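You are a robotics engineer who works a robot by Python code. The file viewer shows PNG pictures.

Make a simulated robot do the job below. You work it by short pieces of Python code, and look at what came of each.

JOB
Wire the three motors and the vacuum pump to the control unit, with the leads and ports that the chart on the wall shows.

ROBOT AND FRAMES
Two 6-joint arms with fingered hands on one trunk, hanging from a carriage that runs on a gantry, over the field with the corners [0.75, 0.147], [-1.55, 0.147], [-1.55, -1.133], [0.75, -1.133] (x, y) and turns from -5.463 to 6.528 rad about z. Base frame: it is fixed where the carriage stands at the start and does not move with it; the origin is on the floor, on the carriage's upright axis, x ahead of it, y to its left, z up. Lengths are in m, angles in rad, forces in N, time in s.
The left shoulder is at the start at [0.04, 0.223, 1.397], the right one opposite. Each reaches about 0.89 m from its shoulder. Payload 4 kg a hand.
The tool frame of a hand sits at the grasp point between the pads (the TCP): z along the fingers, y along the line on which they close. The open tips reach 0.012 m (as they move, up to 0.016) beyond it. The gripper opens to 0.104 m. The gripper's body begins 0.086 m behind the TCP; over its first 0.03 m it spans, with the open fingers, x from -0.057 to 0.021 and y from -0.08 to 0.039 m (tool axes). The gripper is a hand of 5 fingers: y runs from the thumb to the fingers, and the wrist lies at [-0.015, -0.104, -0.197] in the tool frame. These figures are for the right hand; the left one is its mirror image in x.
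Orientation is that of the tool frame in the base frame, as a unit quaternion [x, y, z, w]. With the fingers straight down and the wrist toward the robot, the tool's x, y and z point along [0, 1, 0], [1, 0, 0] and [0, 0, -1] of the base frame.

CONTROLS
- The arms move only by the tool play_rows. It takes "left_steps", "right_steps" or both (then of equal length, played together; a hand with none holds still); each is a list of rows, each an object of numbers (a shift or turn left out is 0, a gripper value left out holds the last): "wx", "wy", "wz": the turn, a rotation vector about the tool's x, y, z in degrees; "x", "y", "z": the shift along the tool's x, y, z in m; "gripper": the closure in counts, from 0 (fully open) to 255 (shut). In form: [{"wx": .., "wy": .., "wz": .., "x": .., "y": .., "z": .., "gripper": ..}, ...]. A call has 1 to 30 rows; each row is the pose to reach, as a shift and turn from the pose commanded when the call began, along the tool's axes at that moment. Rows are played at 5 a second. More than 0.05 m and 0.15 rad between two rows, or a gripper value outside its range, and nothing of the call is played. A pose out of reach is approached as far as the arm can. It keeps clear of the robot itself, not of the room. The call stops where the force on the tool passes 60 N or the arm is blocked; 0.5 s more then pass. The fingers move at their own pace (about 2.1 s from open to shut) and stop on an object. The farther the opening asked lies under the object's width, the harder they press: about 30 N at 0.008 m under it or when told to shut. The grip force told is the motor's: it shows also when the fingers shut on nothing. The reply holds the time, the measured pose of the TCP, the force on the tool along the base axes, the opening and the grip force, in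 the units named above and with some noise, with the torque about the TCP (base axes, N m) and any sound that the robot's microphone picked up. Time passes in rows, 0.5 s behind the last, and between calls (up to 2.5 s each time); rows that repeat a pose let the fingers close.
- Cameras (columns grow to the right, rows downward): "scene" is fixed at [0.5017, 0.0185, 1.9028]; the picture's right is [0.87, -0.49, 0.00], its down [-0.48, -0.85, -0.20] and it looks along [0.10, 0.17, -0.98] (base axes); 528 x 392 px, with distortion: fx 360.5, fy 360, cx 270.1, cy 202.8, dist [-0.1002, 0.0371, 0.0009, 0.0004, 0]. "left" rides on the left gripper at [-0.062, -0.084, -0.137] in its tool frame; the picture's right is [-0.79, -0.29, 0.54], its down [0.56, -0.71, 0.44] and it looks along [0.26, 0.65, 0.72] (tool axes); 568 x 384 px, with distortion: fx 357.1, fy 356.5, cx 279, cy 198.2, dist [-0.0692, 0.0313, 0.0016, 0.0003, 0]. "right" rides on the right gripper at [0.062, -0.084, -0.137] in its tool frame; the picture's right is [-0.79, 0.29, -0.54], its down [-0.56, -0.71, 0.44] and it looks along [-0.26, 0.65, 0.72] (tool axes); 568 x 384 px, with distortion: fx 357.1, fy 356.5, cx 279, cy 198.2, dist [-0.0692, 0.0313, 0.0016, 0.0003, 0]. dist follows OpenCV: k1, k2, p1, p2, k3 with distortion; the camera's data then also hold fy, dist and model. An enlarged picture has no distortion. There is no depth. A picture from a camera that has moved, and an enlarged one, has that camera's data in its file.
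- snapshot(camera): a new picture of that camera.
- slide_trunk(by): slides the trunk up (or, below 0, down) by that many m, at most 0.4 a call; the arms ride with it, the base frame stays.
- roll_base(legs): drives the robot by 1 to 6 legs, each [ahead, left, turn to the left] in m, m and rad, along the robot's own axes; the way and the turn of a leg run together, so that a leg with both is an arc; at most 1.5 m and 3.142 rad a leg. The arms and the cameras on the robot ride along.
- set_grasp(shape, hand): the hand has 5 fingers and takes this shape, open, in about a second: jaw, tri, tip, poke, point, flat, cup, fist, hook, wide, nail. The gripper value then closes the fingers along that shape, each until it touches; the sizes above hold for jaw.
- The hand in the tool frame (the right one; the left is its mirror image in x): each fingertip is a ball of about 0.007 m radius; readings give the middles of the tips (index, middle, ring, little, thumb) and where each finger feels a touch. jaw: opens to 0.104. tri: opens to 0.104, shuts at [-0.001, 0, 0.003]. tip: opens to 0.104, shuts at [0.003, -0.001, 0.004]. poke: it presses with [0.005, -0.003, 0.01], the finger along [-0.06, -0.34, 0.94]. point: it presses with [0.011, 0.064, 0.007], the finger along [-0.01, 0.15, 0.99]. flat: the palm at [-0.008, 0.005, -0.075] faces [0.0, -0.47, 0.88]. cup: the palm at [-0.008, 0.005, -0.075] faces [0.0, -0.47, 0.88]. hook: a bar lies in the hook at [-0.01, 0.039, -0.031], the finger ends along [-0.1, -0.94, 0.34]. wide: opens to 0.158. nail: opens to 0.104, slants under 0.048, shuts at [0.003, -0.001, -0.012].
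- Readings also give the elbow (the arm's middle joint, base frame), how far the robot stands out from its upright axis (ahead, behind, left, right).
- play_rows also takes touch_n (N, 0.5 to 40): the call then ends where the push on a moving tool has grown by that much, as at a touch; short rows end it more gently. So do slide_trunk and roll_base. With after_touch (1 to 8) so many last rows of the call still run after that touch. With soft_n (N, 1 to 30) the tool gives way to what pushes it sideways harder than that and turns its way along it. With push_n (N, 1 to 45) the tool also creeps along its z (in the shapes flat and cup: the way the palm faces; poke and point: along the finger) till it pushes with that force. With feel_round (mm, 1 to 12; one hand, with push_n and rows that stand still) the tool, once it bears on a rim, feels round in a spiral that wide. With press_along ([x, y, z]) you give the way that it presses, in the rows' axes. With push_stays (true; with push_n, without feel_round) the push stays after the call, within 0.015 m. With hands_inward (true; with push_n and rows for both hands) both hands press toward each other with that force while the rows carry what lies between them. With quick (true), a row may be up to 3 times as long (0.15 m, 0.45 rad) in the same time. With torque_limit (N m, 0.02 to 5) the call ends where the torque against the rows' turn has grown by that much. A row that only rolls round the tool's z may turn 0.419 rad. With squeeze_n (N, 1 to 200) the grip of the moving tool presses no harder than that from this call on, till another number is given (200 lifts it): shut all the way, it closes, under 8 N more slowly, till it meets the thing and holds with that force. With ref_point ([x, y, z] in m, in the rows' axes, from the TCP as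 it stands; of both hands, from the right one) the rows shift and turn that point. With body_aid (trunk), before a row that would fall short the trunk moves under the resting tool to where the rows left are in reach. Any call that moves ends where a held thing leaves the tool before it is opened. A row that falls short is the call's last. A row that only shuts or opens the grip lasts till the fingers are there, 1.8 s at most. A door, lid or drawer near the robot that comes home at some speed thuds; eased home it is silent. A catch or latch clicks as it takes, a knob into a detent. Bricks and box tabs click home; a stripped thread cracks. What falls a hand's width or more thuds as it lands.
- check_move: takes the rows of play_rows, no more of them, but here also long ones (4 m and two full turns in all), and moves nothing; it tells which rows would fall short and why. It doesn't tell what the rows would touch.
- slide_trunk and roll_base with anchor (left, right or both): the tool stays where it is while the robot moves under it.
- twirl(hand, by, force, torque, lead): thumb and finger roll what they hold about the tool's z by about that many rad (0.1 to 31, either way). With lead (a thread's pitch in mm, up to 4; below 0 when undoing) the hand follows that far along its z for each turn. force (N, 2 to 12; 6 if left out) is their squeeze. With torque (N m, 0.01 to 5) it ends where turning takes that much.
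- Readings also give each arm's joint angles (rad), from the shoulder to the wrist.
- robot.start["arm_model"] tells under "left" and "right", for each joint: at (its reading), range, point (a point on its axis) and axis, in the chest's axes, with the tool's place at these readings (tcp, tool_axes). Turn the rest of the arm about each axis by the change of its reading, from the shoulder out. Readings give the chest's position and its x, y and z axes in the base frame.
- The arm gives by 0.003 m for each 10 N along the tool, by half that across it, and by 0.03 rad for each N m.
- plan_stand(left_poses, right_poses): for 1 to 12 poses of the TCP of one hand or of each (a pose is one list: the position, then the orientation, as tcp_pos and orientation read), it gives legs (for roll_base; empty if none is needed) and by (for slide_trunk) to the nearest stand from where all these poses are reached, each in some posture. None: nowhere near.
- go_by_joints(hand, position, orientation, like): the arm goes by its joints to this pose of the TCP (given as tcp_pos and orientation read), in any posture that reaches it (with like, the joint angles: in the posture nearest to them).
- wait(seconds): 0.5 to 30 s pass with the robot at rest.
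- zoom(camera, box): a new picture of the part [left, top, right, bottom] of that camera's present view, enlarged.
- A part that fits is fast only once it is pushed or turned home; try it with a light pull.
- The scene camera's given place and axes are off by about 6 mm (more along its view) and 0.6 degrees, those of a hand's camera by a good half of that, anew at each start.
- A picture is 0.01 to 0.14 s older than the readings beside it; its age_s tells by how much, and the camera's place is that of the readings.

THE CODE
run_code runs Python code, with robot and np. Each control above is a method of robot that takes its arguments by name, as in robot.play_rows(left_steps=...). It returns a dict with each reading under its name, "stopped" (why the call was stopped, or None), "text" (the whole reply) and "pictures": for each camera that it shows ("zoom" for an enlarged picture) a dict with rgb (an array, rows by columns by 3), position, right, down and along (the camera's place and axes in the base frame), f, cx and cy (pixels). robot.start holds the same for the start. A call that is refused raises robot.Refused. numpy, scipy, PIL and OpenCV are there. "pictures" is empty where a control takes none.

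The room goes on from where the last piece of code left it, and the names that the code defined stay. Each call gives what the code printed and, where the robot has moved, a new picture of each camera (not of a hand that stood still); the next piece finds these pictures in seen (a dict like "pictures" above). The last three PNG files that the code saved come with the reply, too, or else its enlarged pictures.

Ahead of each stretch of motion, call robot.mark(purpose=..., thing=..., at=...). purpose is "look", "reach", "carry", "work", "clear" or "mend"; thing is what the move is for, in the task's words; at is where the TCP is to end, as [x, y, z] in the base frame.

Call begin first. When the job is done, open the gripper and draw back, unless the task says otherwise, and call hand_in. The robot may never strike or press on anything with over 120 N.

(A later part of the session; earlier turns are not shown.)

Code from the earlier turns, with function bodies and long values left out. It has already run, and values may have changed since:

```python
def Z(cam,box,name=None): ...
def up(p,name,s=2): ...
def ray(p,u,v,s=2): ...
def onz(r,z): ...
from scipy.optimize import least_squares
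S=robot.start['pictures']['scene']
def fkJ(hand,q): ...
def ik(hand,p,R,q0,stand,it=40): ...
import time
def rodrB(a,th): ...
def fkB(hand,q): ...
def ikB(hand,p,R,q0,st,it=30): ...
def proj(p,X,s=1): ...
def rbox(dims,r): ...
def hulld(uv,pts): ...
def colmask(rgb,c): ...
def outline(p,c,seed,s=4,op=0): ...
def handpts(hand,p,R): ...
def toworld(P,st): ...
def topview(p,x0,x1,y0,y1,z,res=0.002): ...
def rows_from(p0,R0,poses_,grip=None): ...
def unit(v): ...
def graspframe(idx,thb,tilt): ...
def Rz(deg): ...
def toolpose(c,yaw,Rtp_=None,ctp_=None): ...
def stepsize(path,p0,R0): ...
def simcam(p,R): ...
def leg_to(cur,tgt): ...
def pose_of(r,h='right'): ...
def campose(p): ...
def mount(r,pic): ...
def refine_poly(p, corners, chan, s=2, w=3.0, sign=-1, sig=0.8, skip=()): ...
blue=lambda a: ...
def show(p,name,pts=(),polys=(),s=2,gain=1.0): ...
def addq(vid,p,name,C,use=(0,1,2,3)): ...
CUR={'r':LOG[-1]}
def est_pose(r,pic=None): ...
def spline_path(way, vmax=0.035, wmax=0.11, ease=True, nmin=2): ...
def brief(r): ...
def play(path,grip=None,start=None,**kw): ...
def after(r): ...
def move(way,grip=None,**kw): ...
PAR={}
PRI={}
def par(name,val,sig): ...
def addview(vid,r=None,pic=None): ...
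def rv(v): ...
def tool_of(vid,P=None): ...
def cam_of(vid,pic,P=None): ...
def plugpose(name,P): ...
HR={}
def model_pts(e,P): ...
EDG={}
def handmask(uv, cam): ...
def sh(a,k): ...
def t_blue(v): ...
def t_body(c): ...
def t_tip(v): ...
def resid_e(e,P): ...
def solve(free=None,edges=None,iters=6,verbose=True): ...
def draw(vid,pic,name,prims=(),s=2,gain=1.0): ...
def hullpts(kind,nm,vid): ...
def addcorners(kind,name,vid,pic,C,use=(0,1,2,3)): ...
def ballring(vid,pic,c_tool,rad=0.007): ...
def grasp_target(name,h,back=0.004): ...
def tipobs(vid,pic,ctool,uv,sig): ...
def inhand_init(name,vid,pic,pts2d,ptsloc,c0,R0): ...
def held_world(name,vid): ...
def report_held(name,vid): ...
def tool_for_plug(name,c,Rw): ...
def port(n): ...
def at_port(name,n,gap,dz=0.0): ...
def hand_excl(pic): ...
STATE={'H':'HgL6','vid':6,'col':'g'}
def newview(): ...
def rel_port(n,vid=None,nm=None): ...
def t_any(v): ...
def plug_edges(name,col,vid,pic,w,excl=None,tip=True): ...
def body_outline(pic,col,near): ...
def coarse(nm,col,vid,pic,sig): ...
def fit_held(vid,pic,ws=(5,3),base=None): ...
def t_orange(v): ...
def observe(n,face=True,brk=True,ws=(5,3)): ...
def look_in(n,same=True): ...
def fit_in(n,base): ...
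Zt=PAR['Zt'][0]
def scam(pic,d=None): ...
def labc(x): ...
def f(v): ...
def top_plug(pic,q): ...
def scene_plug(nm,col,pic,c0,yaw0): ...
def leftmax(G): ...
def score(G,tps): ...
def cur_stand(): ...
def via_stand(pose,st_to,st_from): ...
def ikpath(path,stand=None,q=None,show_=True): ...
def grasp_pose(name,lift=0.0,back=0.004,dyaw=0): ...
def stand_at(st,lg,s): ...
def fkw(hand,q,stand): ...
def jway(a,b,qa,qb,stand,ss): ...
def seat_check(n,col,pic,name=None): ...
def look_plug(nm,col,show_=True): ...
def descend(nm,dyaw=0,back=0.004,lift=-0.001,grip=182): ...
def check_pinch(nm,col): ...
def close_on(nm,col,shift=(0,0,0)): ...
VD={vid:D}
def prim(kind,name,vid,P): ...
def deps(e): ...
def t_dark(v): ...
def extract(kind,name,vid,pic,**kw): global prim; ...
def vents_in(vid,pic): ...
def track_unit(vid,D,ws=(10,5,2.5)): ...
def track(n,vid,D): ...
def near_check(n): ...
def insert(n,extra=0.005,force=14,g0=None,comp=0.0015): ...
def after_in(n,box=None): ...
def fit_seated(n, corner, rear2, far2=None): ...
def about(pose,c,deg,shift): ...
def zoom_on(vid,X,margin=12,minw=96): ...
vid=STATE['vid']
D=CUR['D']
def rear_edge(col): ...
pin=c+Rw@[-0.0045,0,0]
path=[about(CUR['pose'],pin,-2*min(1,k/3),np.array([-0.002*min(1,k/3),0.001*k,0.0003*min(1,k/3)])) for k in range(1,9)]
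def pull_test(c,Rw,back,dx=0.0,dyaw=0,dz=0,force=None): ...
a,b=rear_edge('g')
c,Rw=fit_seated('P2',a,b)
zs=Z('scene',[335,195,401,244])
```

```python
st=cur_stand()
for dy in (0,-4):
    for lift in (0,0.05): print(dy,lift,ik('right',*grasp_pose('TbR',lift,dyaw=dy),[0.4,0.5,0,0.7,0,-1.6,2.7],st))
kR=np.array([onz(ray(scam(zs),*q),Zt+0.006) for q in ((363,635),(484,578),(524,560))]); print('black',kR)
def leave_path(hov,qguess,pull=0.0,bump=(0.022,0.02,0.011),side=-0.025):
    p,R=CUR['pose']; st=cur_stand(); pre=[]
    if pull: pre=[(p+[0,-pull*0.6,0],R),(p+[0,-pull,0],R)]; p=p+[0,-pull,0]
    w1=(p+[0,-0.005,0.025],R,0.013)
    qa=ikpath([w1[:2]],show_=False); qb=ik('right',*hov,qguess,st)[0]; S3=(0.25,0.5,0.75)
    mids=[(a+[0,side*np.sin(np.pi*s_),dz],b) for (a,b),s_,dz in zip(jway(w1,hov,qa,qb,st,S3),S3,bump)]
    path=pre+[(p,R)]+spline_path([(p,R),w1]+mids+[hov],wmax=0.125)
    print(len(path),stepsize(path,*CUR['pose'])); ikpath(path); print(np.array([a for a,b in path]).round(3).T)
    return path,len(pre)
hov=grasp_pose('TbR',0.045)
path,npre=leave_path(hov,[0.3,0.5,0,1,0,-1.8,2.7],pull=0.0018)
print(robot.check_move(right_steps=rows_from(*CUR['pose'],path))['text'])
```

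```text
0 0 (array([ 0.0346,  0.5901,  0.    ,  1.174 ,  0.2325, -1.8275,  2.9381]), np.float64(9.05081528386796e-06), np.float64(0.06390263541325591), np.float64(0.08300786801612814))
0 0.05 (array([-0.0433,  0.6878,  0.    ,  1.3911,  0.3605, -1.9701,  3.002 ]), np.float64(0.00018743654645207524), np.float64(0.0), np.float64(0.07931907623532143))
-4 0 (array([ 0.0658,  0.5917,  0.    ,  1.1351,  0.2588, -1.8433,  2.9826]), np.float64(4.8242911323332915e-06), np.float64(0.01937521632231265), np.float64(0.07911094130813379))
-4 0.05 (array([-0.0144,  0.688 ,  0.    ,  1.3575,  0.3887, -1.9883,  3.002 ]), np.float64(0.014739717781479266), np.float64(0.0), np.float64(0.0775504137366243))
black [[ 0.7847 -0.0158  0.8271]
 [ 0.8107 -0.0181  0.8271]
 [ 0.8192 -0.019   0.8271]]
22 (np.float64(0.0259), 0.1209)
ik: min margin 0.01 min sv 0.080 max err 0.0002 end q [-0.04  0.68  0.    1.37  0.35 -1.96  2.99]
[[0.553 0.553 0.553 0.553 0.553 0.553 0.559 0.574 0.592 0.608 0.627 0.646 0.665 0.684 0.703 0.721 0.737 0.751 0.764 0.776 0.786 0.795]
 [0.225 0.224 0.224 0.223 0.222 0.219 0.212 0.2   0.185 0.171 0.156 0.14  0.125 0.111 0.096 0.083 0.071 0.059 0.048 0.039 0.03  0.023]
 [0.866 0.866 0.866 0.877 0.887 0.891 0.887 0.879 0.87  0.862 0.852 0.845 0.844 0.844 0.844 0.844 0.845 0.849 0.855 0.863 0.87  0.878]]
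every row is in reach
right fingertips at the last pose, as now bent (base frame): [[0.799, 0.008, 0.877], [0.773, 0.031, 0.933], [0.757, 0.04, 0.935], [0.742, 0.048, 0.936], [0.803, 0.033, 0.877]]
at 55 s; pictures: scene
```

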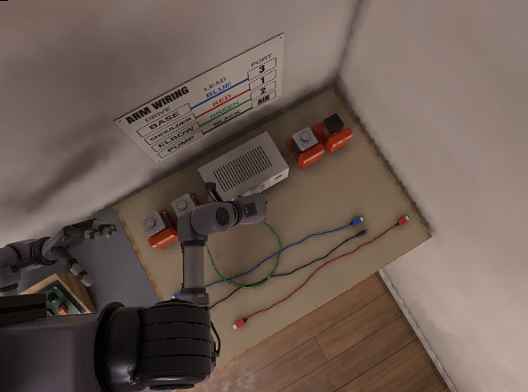

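```python
def leave_path(hov,qguess,pull=0.0,zs_=(0.892,0.888,0.88),side=-0.025,verbose=True):
    p,R=CUR['pose']; st=cur_stand(); pre=[]
    if pull: pre=[(p+[0,-pull*0.6,0],R),(p+[0,-pull,0],R)]; p=p+[0,-pull,0]
    w1=(p+[0,-0.005,0.025],R,0.013)
    qa=ikpath([w1[:2]],show_=False); qb=ik('right',*hov,qguess,st)[0]; S3=(0.25,0.5,0.75)
    mids=[(np.array([a[0],a[1]+side*np.sin(np.pi*s_),z_]),b) for (a,b),s_,z_ in zip(jway(w1,hov,qa,qb,st,S3),S3,zs_)]
    path=pre+[(p,R)]+spline_path([(p,R),w1]+mids+[hov],wmax=0.13)
    print(len(path),stepsize(path,*CUR['pose'])); ikpath(path)
    if verbose: print(np.array([a for a,b in path]).round(3).T)
    return path,len(pre)
hov=grasp_pose('TbR',0.04,dyaw=10)
path,npre=leave_path(hov,[0.3,0.5,0,1,0,-1.8,2.7],pull=0.0018)
print(robot.check_move(right_steps=rows_from(*CUR['pose'],path))['text'])
```

```text
19 (np.float64(0.0297), 0.1314)
ik: min margin 0.12 min sv 0.086 max err 0.0002 end q [-0.1   0.67  0.    1.43  0.27 -1.89  2.87]
[[0.553 0.553 0.553 0.553 0.553 0.554 0.565 0.586 0.607 0.629 0.651 0.674 0.697 0.718 0.737 0.755 0.77  0.784 0.795]
 [0.225 0.224 0.224 0.223 0.221 0.218 0.206 0.186 0.168 0.149 0.13  0.113 0.096 0.08  0.066 0.053 0.041 0.031 0.022]
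 [0.866 0.866 0.866 0.877 0.887 0.891 0.892 0.892 0.892 0.89  0.888 0.886 0.884 0.881 0.879 0.877 0.875 0.874 0.873]]
every row is in reach
right fingertips at the last pose, as now bent (base frame): [[0.801, 0.008, 0.872], [0.771, 0.027, 0.928], [0.754, 0.032, 0.93], [0.738, 0.038, 0.931], [0.801, 0.033, 0.872]]
at 55 s; pictures: scene
```

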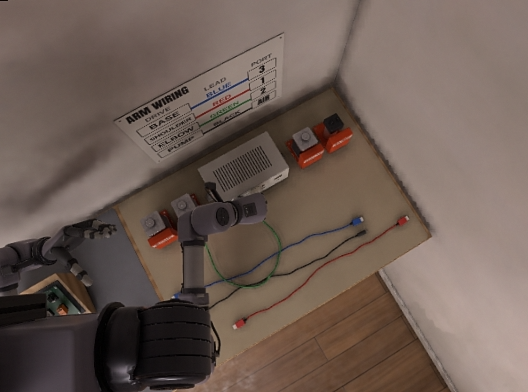

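```python
p,R=CUR['pose']
r=play([(p+[0,-0.0012,0],R),(p+[0,-0.002,0],R)])
def release(thing,grip=180):
    p,R=CUR['pose']; w1=p+[0,-0.005,0.025]
    robot.mark(purpose="clear",thing=thing,at=w1.round(3).tolist())
    return play([(p,R),(p+[0,-0.001,0.011],R),(w1,R)],grip)
def swing_path(hov,qguess,zs_=(0.892,0.888,0.88),side=-0.025,verbose=False):
    st=cur_stand(); qa=np.array(CUR['r']['right_joint angles']); qb=ik('right',*hov,qguess,st)[0]; S3=(0.25,0.5,0.75)
    mids=[(np.array([a[0],a[1]+side*np.sin(np.pi*s_),z_]),b) for (a,b),s_,z_ in zip(jway(0,0,qa,qb,st,S3),S3,zs_)]
    path=spline_path([CUR['pose']]+mids+[hov],wmax=0.13); print(len(path),stepsize(path,*CUR['pose'])); ikpath(path)
    if verbose: print(np.array([a for a,b in path]).round(3).T)
    return path
if r['right_ft_force'][1]>1.2:
    release("green lead's plug in port 2")
    robot.mark(purpose="reach",thing="right plug of the blue lead",at=grasp_pose('TbR',0,dyaw=3)[0].round(3).tolist())
    play(swing_path(hov,[0.3,0.5,0,1,0,-1.8,2.7]),183)
    look_plug('TbR','b')
    u,v=proj(scam(S),port('P2'))[0]; zs=Z('scene',[int(u-33),int(v-18),int(u+33),int(v+31)]); seat_check('P2','g',zs,'b.png')
```

```text
t 55.5 stopped None tcp [0.5545, 0.2255, 0.8661] F [-3.8, 3.1, 0.1] M [0.0, 0.03, 0.13] w 0.0104 ff 29.8
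  tips [0.0064, 0.0121, 0.0042] [0.0019, -0.0137, 0.002] q [-0.33, -0.14, 0.0, 1.871, -0.714, -1.26, 1.541] chest [0.1199, 0.0542, 1.3966]
  > right_touch: [[0.006, 0.0075, 0.003], -, -, -, [0.0027, -0.0093, 0.0022]]
  > right joints allow a turn about the tool's z of: [1.047, -3.84]
t 58.2 stopped None tcp [0.5532, 0.2174, 0.8918] F [-0.2, 0.3, 0.1] M [0.02, -0.05, 0.02] w 0.0302 ff 0.0
  tips [0.0068, 0.0219, 0.0039] [0.0004, -0.0223, 0.003] q [-0.346, -0.15, 0.0, 1.963, -0.716, -1.314, 1.489] chest [0.1202, 0.0538, 1.3966]
  > right joints allow a turn about the tool's z of: [0.873, -3.84]
14 (np.float64(0.0284), 0.1284)
ik: min margin 0.12 min sv 0.086 max err 0.0000 end q [-0.1   0.67  0.    1.43  0.27 -1.89  2.87]
t 61.5 stopped None tcp [0.7976, 0.0232, 0.8705] F [0.1, 0.4, 0.3] M [0.0, -0.02, 0.0] w 0.0288 ff 0.1
  tips [0.006, 0.021, 0.0038] [0.0011, -0.0224, 0.003] q [-0.098, 0.667, 0.0, 1.417, 0.265, -1.88, 2.861] chest [0.1202, 0.0538, 1.3966]
  > right joints allow a turn about the tool's z of: [0.175, -2.618]
TbR [ 803.68   21.2  -135.37   -0.06   31.36    0.19] +- [ 0.03  0.08  2.83 13.95  5.79  0.16]
res [('bTbR:21', 89, 0.92), ('tTbR:21', 81, 0.26)]
yaw -7.756339974719109
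P2 dx -0.64 mm, gap to face -0.12 mm, yaw -2.0
at 62 s; pictures: scene, right, a.png, b.png
```

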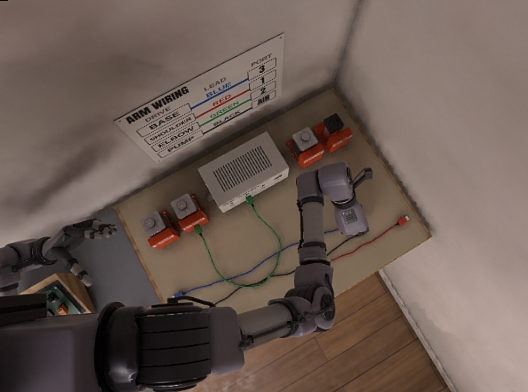

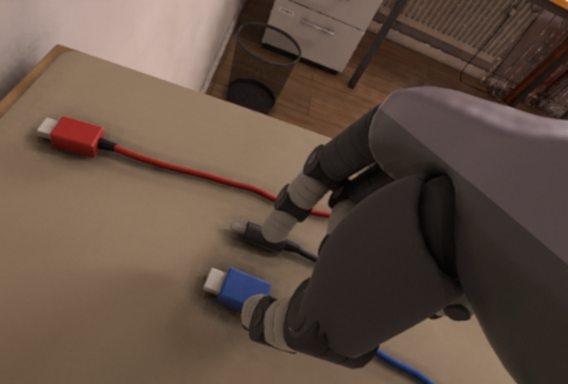

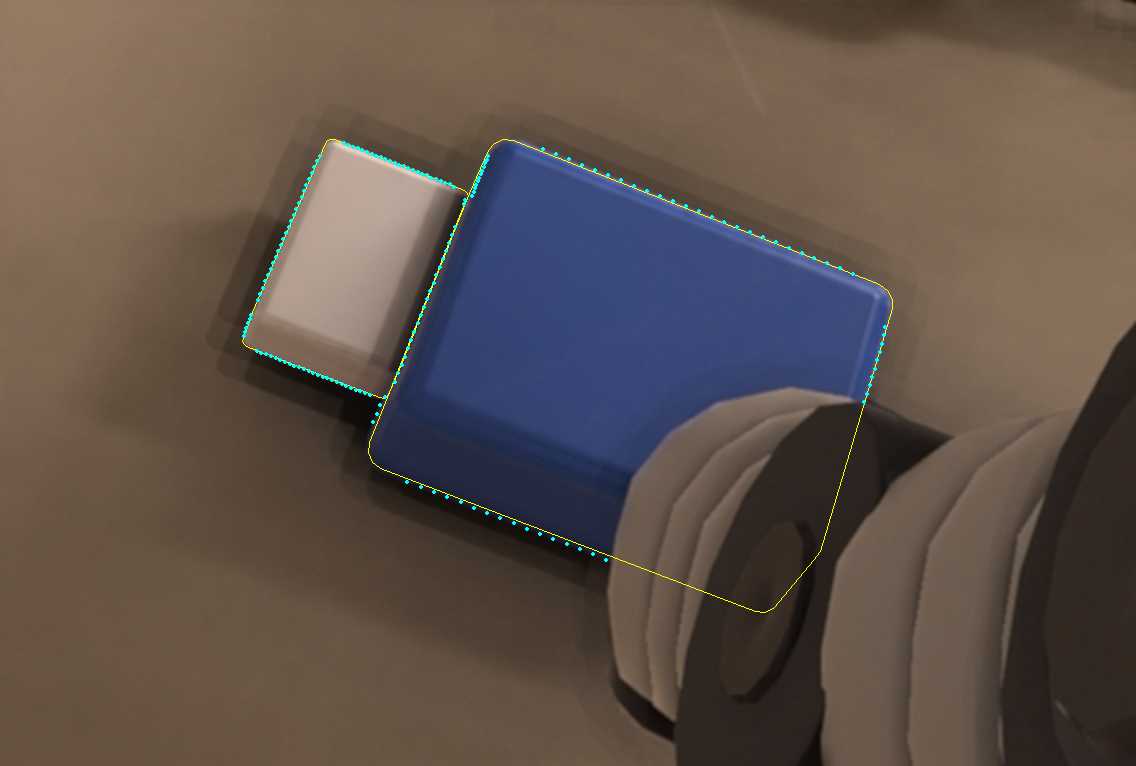

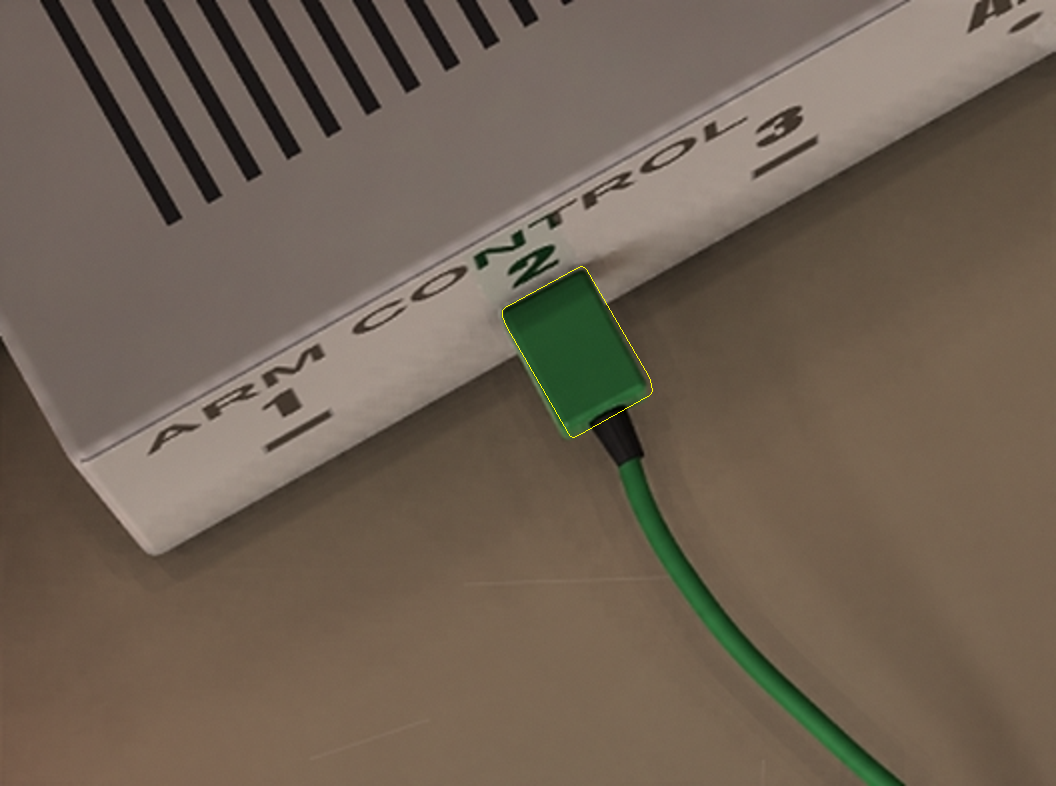

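```python
r=descend('TbR',dyaw=3,grip=184)
mid,Rp=check_pinch('TbR','b')
PRI['body']=(np.array([0.026,0.018,0.0115]),np.array([0.00005,0.0002,0.0006]))
for k in [k for k,e in EDG.items() if e['name'] in('Hg9','Hg10','Hg8') or (e['kind']=='vent' and np.median(np.abs(resid_e(e,PAR)))>2 if len(e['pt']) else False)]: del EDG[k]
t0=time.time(); solve(iters=3,verbose=['mount','Y','Zp','Zt','body','tip','unit','vent','xEL','xP2']); print(time.time()-t0)
```

```text
ik: min margin 0.08 min sv 0.085 max err 0.0001 end q [ 0.02  0.59  0.    1.19  0.21 -1.81  2.91]
t 62.9 stopped None tcp [0.7937, 0.0219, 0.8327] F [-0.4, 0.1, 0.7] M [0.03, 0.0, 0.01] w 0.0288 ff 0.0
  tips [0.006, 0.021, 0.0038] [0.0011, -0.0224, 0.003] q [0.012, 0.586, 0.0, 1.197, 0.209, -1.813, 2.908] chest [0.1203, 0.0538, 1.3966]
  > right_touch: [-, -, -, -, [-0.0048, -0.0247, 0.0111]]
  > right joints allow a turn about the tool's z of: [0.0, -2.618]
plug moved by [-0.  -0.8] tips in plug frame [array([-0.0054, -0.0212,  0.0035]), array([-0.0027,  0.0224,  0.004 ])] thumb corner above table -0.1 mm
mount [-1.42  1.56  4.97  7.12  2.6   1.2 ] +- [0.26 0.21 0.4  0.44 0.43 0.36]
Y [247.11] +- [0.23]
Zp [860.75] +- [0.41]
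Zt [821.1] +- [0.4]
body [25.91 17.76 11.64] +- [0.03 0.05 0.11]
tip [ 9.11 12.06  4.73] +- [0.02 0.03 0.07]
xEL [380.78] +- [0.21]
xP2 [555.13] +- [0.26]
unit [226.   130.   920.71   2.   580.8 ] +- [ 2.   20.    0.42  1.    1.  ]
vent [578.57   8.     2.87 277.62 347.41] +- [0.24 0.01 0.01 0.24 0.27]
res [('vV10:20', 52, 0.07), ('vV11:20', 53, 0.1), ('vV12:20', 56, 0.13), ('vV13:20', 53, 0.14), ('vV14:20', 46, 0.13), ('vV15:20', 38, 0.13), ('vV16:20', 30, 0.12), ('vV17:20', 21, 0.11), ('vV18:20', 13, 0.11), ('vV19:20', 5, 0.1), ('bTbR:21', 89, 0.86), ('tTbR:21', 81, 0.12), ('bTbR:22', 97, 0.57), ('tTbR:22', 83, 0.19)]
3.486049175262451
at 63 s; pictures: scene, right, a.png
```

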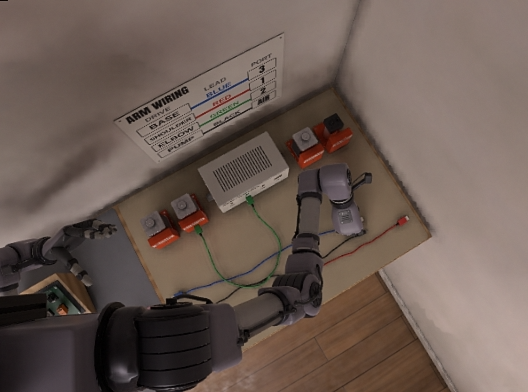

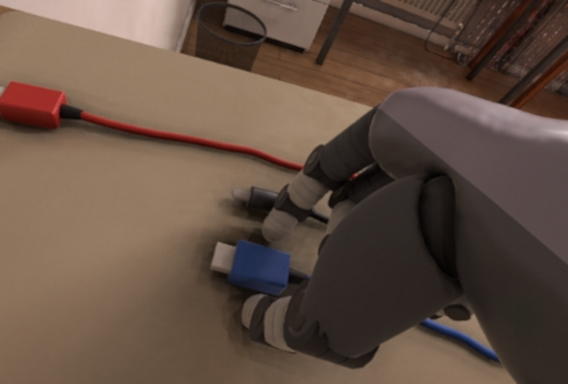

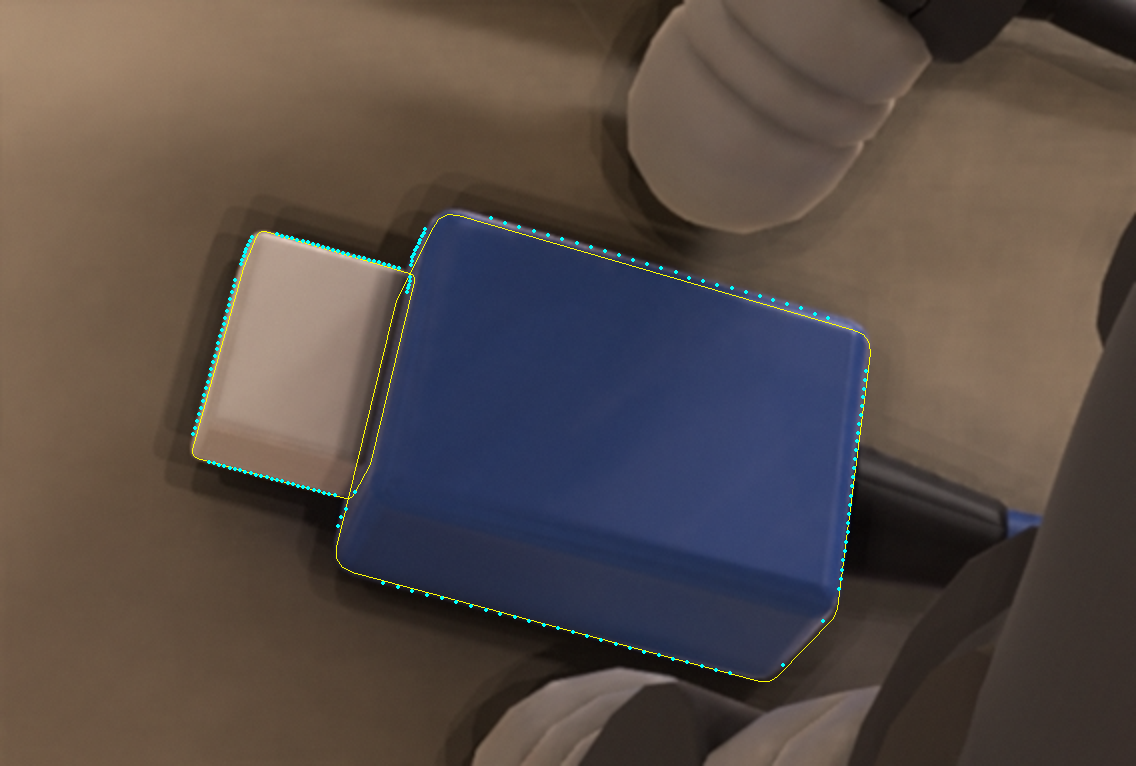

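```python
CUR['pose']=tool_of(STATE['vid'])
def close_on(nm,col,shift=(0,0,0),g0=186):
    p,R=CUR['pose']; t1=(p+np.array(shift),R)
    if np.linalg.norm(shift)>0: r=play([t1,t1,t1],grip=[g0,255,255])
    else: r=play([t1,t1],grip=[255,255])
    vid=newview(); STATE['col']=col
    pic=Z('right',[195,215,315,305]); CUR['D']={'g':pic}
    c,Rp=plugpose(nm,PAR); p,R=tool_of(vid); base='H%sinit'%col; HR[base]=R.T@Rp; par(base,np.r_[R.T@(c-p),0,0,0],1e-6)
    fit_held(vid,pic,base=base); CUR['pose']=tool_of(vid); report_held(STATE['H'],vid); draw(vid,pic,'a.png')
close_on('TbR','b',shift=(0,-0.0003,-0.0012))
```

```text
t 64.7 stopped None tcp [0.7966, 0.0229, 0.8335] F [0.7, -0.1, 5.4] M [0.1, -0.02, -0.01] w 0.006 ff 29.4
  tips [0.0058, 0.0076, 0.0038] [-0.009, -0.014, 0.0014] q [0.012, 0.59, 0.0, 1.196, 0.209, -1.808, 2.908] chest [0.1213, 0.0547, 1.3975]
  > right_mean force: [1.12, 0.8, 4.48]
  > right_touch: [[0.0039, 0.0045, 0.0037], -, -, -, [-0.0073, -0.0108, 0.0031]]
  > right joints allow a turn about the tool's z of: [0.0, -2.618]
plug centre [0.8001 0.0263 0.8281] yaw,pitch(down+),roll [21.67  0.53 -3.96] tip [0.8206 0.0345 0.8279]
 tips in plug frame [array([-0.004 , -0.0123,  0.0021]), array([-0.0018,  0.0139,  0.0028])] touch [array([-0.0035, -0.0087,  0.002 ]), array([-0.0022,  0.0102,  0.0013])]
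at 65 s; pictures: scene, right, a.png
```

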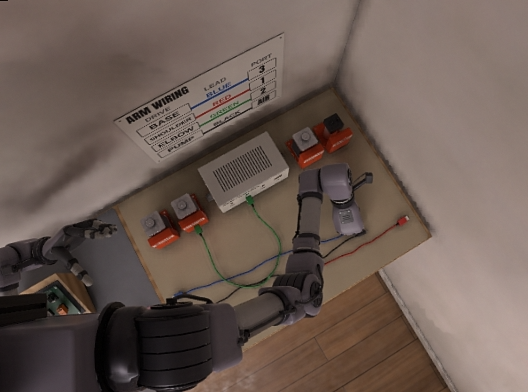

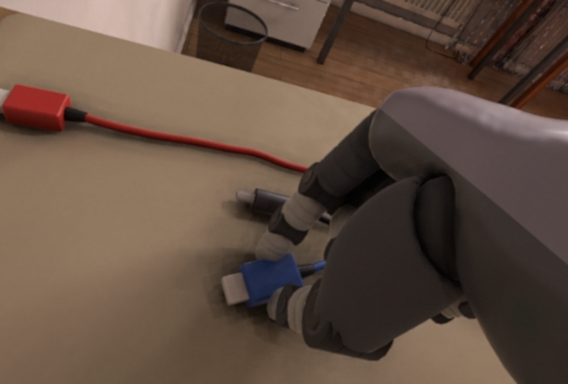

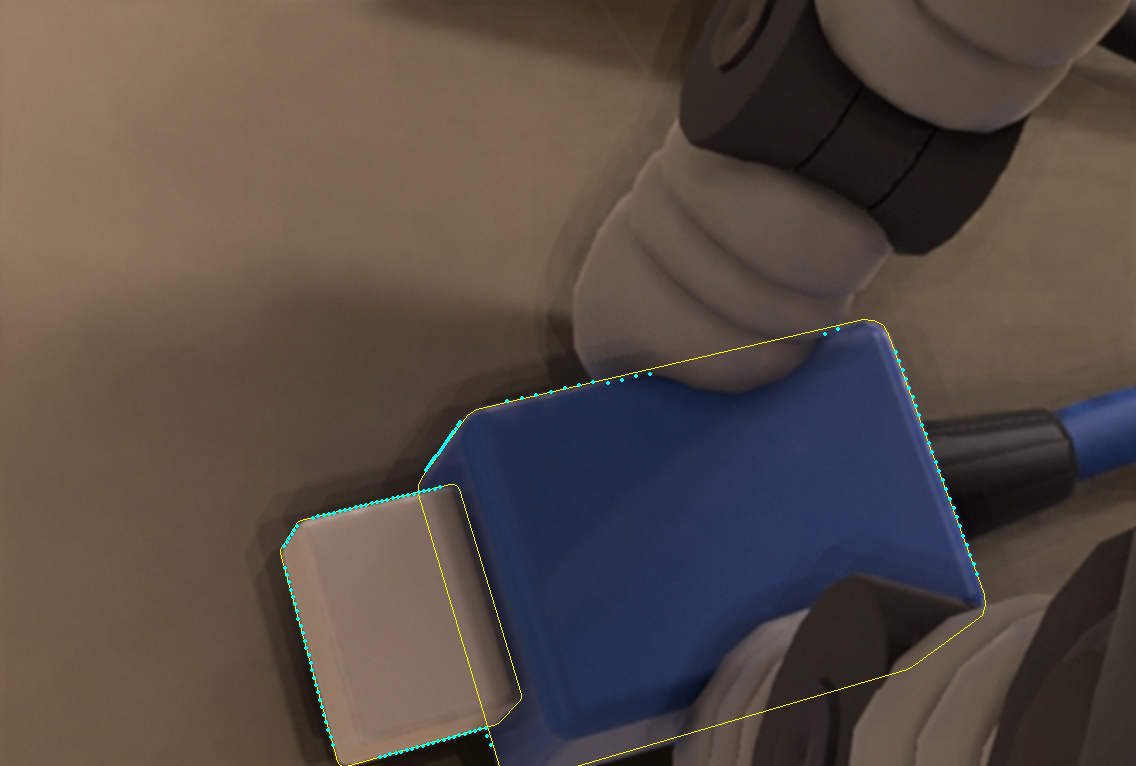

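```python
def port_look(n,base='Hnom',others=()):
    vid=newview(); D={}; CUR['D']=D; VD[vid]=D
    D['g']=Z('right',[195,225,315,310]); nm=fit_held(vid,D['g'],base=base); draw(vid,D['g'],'a.png')
    if n in('P1','P2','P3','AIR'):
        D['t']=Z('right',[0,0,200,135]); ps_=[k for k in (n,)+tuple(others) if k!='AIR']
        for k in ps_: D[k]=zoom_on(vid,hullpts('frame',k,vid))
        for w in (22,8,3):
            for k in ps_: extract('hole',k,vid,D[k],w=w,test=t_dark)
            if w<10:
                for k in vents_in(vid,D['t']): extract('vent',k,vid,D['t'],w=w,test=t_dark)
            solve(free=['v%d'%vid],iters=5,verbose=w==3)
        draw(vid,D[ps_[0]],'b.png')
    else:
        D['b']=zoom_on(vid,hullpts('brk',n,vid),margin=5); D['p']=zoom_on(vid,hullpts('frame',n,vid))
        for w in (9,4,2.5):
            extract('brk',n,vid,D['b'],w=w,test=t_orange,gmin=3); extract('label',n,vid,D['b'],w=w,test=t_blue)
            if w<7 and n!='PU': extract('frame',n,vid,D['p'],w=w*1.5,test=t_blue)
            solve(free=['v%d'%vid],iters=4,verbose=w==2.5)
        draw(vid,D['b'],'b.png',[('frame',n)])
    CUR['pose']=tool_of(vid); report_held(nm,vid); rel_port(n)
p,R=CUR['pose']
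way=[(p+[0,0.002,0.017],Rz(4)@R,0.01),tool_for_plug('Hnom',[0.755,0.06,0.872],Rz(28)),tool_for_plug('Hnom',[0.67,0.11,0.874],Rz(64)),at_port('Hnom','P3',0.05)]
path=spline_path([CUR['pose']]+way,wmax=0.125); print(len(path),stepsize(path,p,R)); ikpath(path)
robot.mark(purpose="carry",thing="blue lead's plug to port 3",at=at_port('Hnom','P3',-0.009)[0].round(3).tolist())
r=play(path); port_look('P3')
```

```text
17 (np.float64(0.0196), 0.1242)
ik: min margin 0.10 min sv 0.087 max err 0.0000 end q [-0.47  0.13  0.    1.94 -0.51 -1.19  1.66]
t 68.7 stopped None tcp [0.6035, 0.167, 0.863] F [0.0, -1.0, 0.1] M [0.04, -0.02, -0.02] w 0.007 ff 13.6
  tips [0.0057, 0.008, 0.0049] [-0.0007, -0.0181, 0.0032] q [-0.475, 0.127, 0.0, 1.936, -0.517, -1.182, 1.662] chest [0.1209, 0.0547, 1.3975]
  > right_touch: [[0.0045, 0.0041, 0.0046], -, -, -, [0.0011, -0.0129, 0.0025]]
  > right joints allow a turn about the tool's z of: [1.222, -4.189]
v24 [ 0.29  0.    0.04 -0.34  0.08 -0.23] +- [0.08 0.02 0.04 0.5  0.76 0.64]
res [('bHb24:24', 51, 0.5), ('tHb24:24', 81, 0.16), ('hP3:24', 89, 0.19), ('vV15:24', 10, 0.02), ('vV16:24', 12, 0.01), ('vV17:24', 14, 0.0), ('vV18:24', 16, 0.38), ('vV19:24', 15, 0.38)]
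plug centre [0.6005 0.1744 0.8579] yaw,pitch(down+),roll [89.99  3.21 -1.86] tip [0.6005 0.1963 0.8567]
 tips in plug frame [array([-0.0029, -0.0128,  0.0012]), array([-0.0036,  0.0141,  0.0027])] touch [array([-0.0033, -0.0087,  0.0014]), array([-0.0033,  0.0086,  0.0035])]
tip - port (mm) [ -6.65 -50.78  -4.04] yaw 90.0 pitch(down+) 3.2 roll -1.9
at 69 s; pictures: scene, right, a.png, b.png
```

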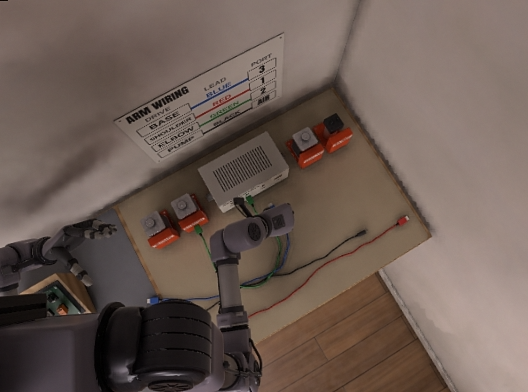

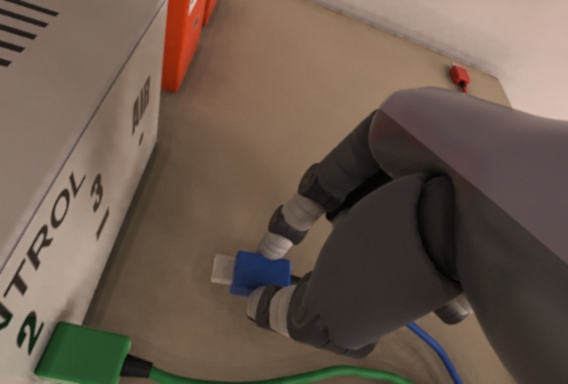

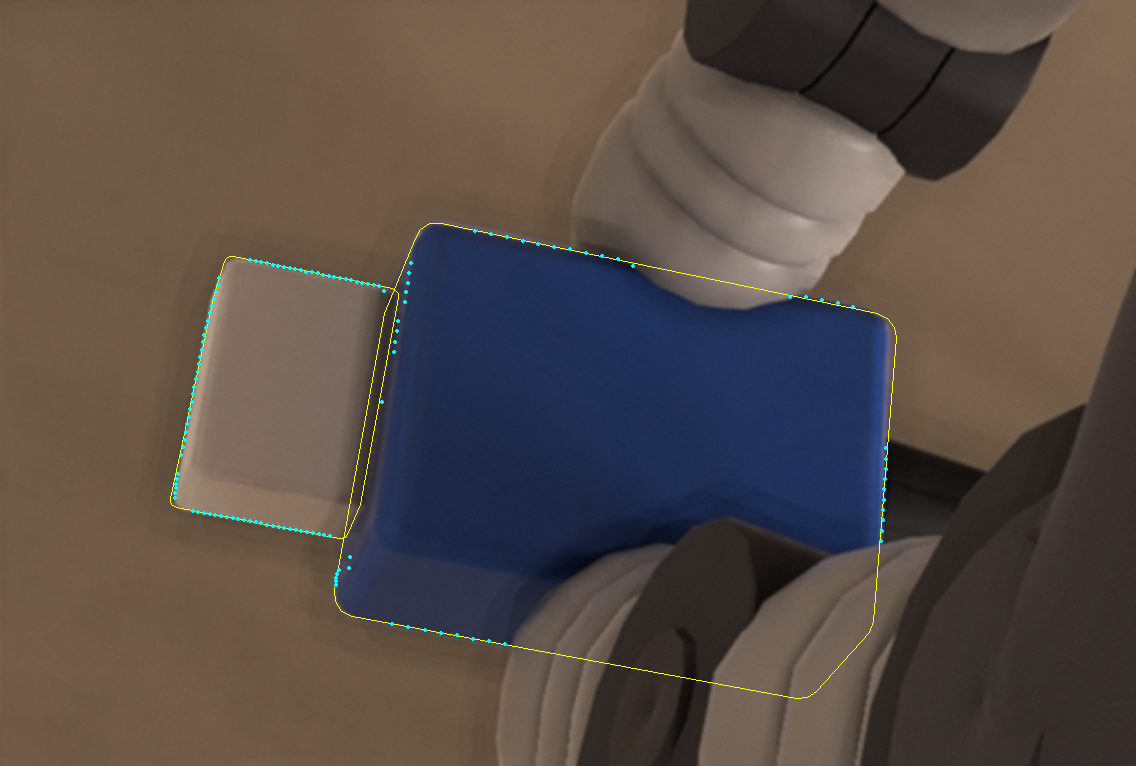

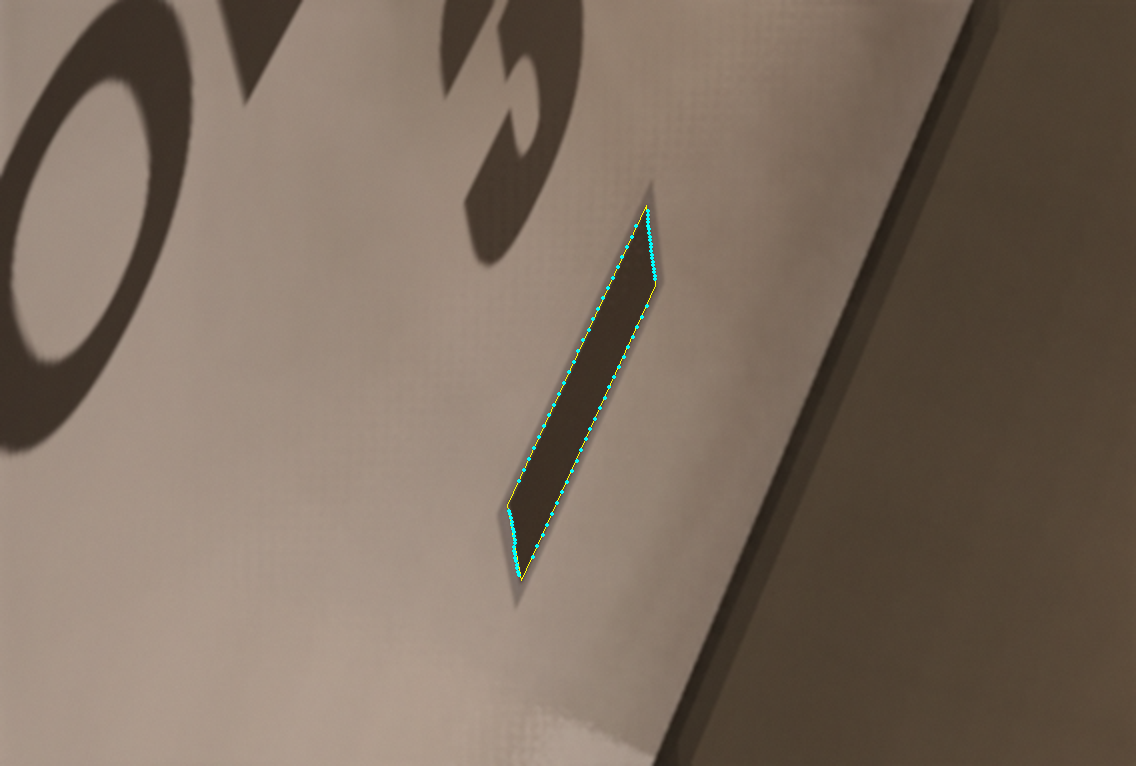

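```python
D=CUR['D']; vid=STATE['vid']
D['g2']=Z('right',[203,240,299,305]); 
a=np.clip((D['g2']['rgb']/255.)**0.7*255*1.2,0,255).astype(np.uint8); up({'rgb':a},'a.png')
zs=Z('scene',[110,265,198,330]); up(zs,'b.png')
print(onz(ray(scam(S),153,301,s=1),Zt+0.01))
```

```text
[0.1596 0.1192 0.8311]
at 69 s; pictures: a.png, b.png
```

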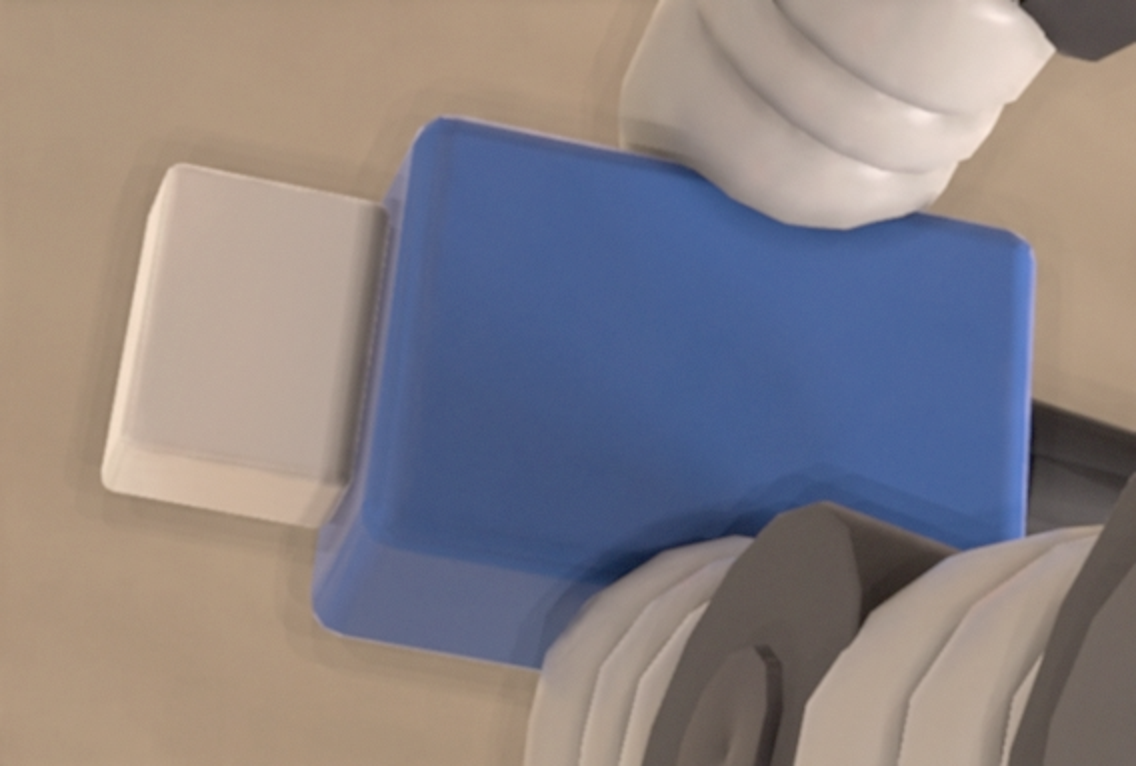

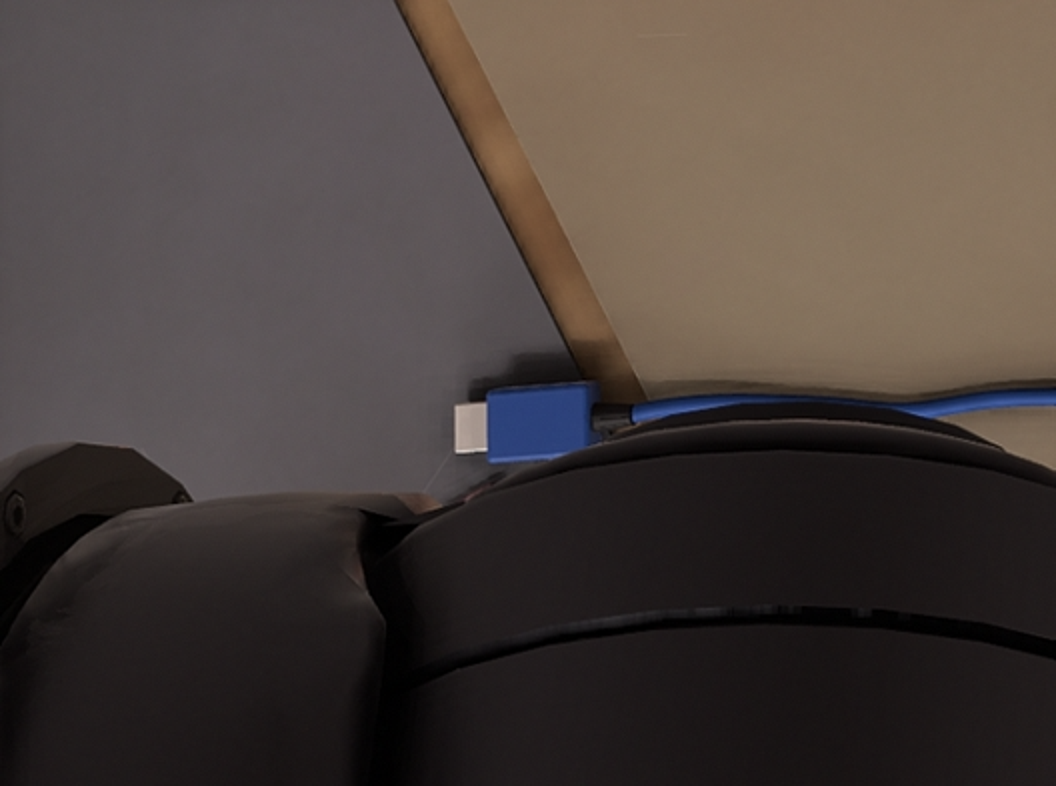

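```python
def t_any2(v):
    v=255*(np.clip(v,1,255)/255)**0.6
    g=np.linalg.norm(np.gradient(v,axis=1),axis=2)*5
    n=g.shape[1]; return g*np.exp(-0.5*((np.arange(n)-n//2)*0.2/5.0)**2)
def held_edges(nm,vid,pic,w,tips):
    cam=cam_of(vid,pic); c,Rh=plugpose(nm,PAR); ti=Rh.T@(np.array(tips[0])-c); tt=Rh.T@(np.array(tips[4])-c)
    e=extract('body',nm,vid,pic,w=w,test=t_any2,gmin=1.0)
    L=e['c']*PAR['body']/2
    bad=((L[:,1]<-0.007)&(np.abs(L[:,0]-ti[0])<0.0085)&(L[:,0]>-0.0125))|((L[:,1]>0.001)&(L[:,0]<tt[0]+0.010))
    bad|=hulld(proj(cam,hullpts('tip',nm,vid)),e['pt'])<3
    for k in('c','s','pt','n'): e[k]=e[k][~bad]
    extract('tip',nm,vid,pic,w=w,test=t_any2,gmin=1.5)
def refit(nm,vid,pic,ws=(4,3,2.5),verbose=True):
    for w in ws:
        held_edges(nm,vid,pic,w,CUR['r']['right_fingertips']); solve(free=[nm],iters=4,verbose=verbose and w==ws[-1])
nm=STATE['H']
for k in [k for k,e in EDG.items() if e['name']==nm]: del EDG[k]
print(PAR['body'],PAR['tip'])
for b_,t_ in (([0.026,0.018,0.012],[0.009,0.012,0.0045]),([0.0259,0.01776,0.01164],[0.00911,0.01206,0.00473]),([0.026,0.018,0.0115],[0.009,0.012,0.0047])):
    PAR['body']=np.array(b_); PAR['tip']=np.array(t_)
    refit(nm,vid,D['g2']); report_held(nm,vid); rel_port('P3')
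PRI['body']=(np.array([0.026,0.018,0.012]),np.array([0.00003,0.0002,0.0005])); PRI['tip']=(np.array([0.009,0.012,0.0045]),np.array([0.0002,0.0002,0.0003]))
solve(free=[nm,'body','tip'],edges=[e for e in EDG.values() if e['name']==nm]); report_held(nm,vid); rel_port('P3')
draw(vid,D['g2'],'a.png',gain=1.5)
```

```text
[0.0259 0.0178 0.0116] [0.0091 0.0121 0.0047]
Hb24 [  4.85  -4.75   7.76 -99.67 -17.81  21.82] +- [ 0.04  0.08  0.14 13.55 10.66  4.69]
res [('bHb24:24', 43, 0.75), ('tHb24:24', 83, 0.44)]
plug centre [0.6008 0.1743 0.857 ] yaw,pitch(down+),roll [91.47 -0.92 -5.5 ] tip [0.6002 0.1963 0.8574]
 tips in plug frame [array([-0.003 , -0.0126,  0.0015]), array([-0.0029,  0.0141,  0.0047])] touch [array([-0.0033, -0.0086,  0.002 ]), array([-0.0027,  0.0086,  0.0052])]
tip - port (mm) [ -6.96 -50.81  -3.36] yaw 91.5 pitch(down+) -0.9 roll -5.5
Hb24 [  4.85  -4.68   7.59 -17.92  -6.16  23.73] +- [ 0.03  0.06  0.09 10.11  6.96  2.99]
res [('bHb24:24', 46, 0.16), ('tHb24:24', 86, 0.1)]
plug centre [0.6008 0.1742 0.8572] yaw,pitch(down+),roll [91.54 -0.31 -0.81] tip [0.6002 0.1962 0.8573]
 tips in plug frame [array([-0.003 , -0.0124,  0.0024]), array([-0.0029,  0.0145,  0.0034])] touch [array([-0.0033, -0.0083,  0.0025]), array([-0.0027,  0.009 ,  0.0043])]
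tip - port (mm) [ -6.92 -50.87  -3.44] yaw 91.5 pitch(down+) -0.3 roll -0.8
Hb24 [  4.87  -4.75   7.62 -63.43 -12.75  22.52] +- [ 0.04  0.08  0.12 15.7   9.63  4.02]
res [('bHb24:24', 47, 0.61), ('tHb24:24', 85, 0.26)]
plug centre [0.6007 0.1743 0.8572] yaw,pitch(down+),roll [91.49 -0.66 -3.42] tip [0.6002 0.1963 0.8574]
 tips in plug frame [array([-0.003 , -0.0126,  0.0018]), array([-0.0029,  0.0143,  0.0041])] touch [array([-0.0033, -0.0085,  0.0022]), array([-0.0027,  0.0088,  0.0048])]
tip - port (mm) [ -6.97 -50.83  -3.32] yaw 91.5 pitch(down+) -0.7 roll -3.4
Hb24 [  4.78  -4.61   7.73 -12.14 -15.53  27.07] +- [ 0.11  0.17  0.3  16.03  7.73  3.41]
body [26.   17.77 11.6 ] +- [0.03 0.1  0.22]
tip [ 9.1  12.06  4.68] +- [0.04 0.09 0.2 ]
res [('bHb24:24', 47, 0.17), ('tHb24:24', 85, 0.11)]
plug centre [0.6009 0.1742 0.857 ] yaw,pitch(down+),roll [91.73 -0.85 -0.48] tip [0.6002 0.1962 0.8574]
 tips in plug frame [array([-0.003 , -0.0123,  0.0026]), array([-0.0028,  0.0146,  0.0035])] touch [array([-0.0032, -0.0082,  0.0027]), array([-0.0026,  0.0091,  0.0044])]
tip - port (mm) [ -6.94 -50.92  -3.38] yaw 91.7 pitch(down+) -0.8 roll -0.5
at 69 s; pictures: a.png
```

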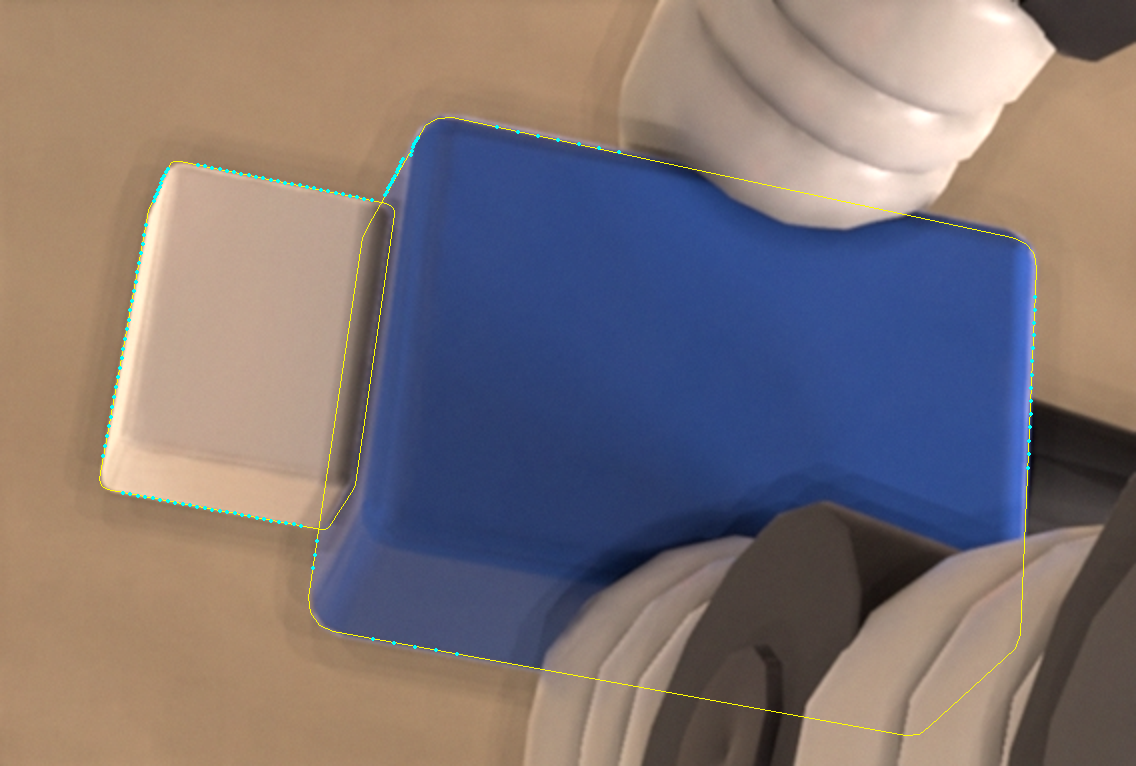

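```python
PAR['body']=np.array([0.02595,0.01777,0.01162]); PAR['tip']=np.array([0.0091,0.01206,0.0047]); refit(nm,vid,D['g2'],ws=(2.5,),verbose=False)
_fit_held0=fit_held
def fit_held(vid,pic,ws=(5,),base=None):
    nm=_fit_held0(vid,pic,ws,base)
    for k in [k for k,e in EDG.items() if e['name']==nm]: del EDG[k]
    refit(nm,vid,pic,verbose=False); return nm
r=move([at_port(STATE['H'],'P3',0.007)],vmax=0.012,wmax=0.03)
near_check('P3')
```

```text
t 70.2 stopped None tcp [0.6121, 0.2095, 0.866] F [0.1, -0.7, -0.6] M [0.02, 0.01, 0.0] w 0.0074 ff 13.3
  tips [0.0057, 0.008, 0.0049] [-0.0007, -0.0181, 0.0032] q [-0.321, 0.068, 0.0, 1.859, -0.543, -1.265, 1.609] chest [0.1209, 0.0547, 1.3975]
  > right_touch: [[0.0052, 0.0037, 0.004], -, -, -, [0.0017, -0.0133, 0.0027]]
  > right joints allow a turn about the tool's z of: [1.047, -4.014]
v25 [-0.14  0.89 -0.11 -0.08 -1.15  1.68] +- [0.07 0.06 0.09 0.85 0.79 0.51]
res [('vV7:25', 13, 0.08), ('vV8:25', 16, 0.12), ('vV9:25', 19, 0.09), ('vV10:25', 21, 0.1), ('vV11:25', 23, 0.1), ('vV12:25', 26, 0.09), ('vV13:25', 28, 0.09), ('vV14:25', 31, 0.09), ('vV15:25', 33, 0.13), ('vV16:25', 36, 0.07), ('vV17:25', 39, 0.06), ('vV18:25', 35, 0.06), ('vV19:25', 23, 0.06)]
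with the former hold:
tip - port (mm) [ 1.79 -7.62 -0.39] yaw 89.8 pitch(down+) 0.2 roll -0.1
at 71 s; pictures: scene, right, b.png, a.png
```

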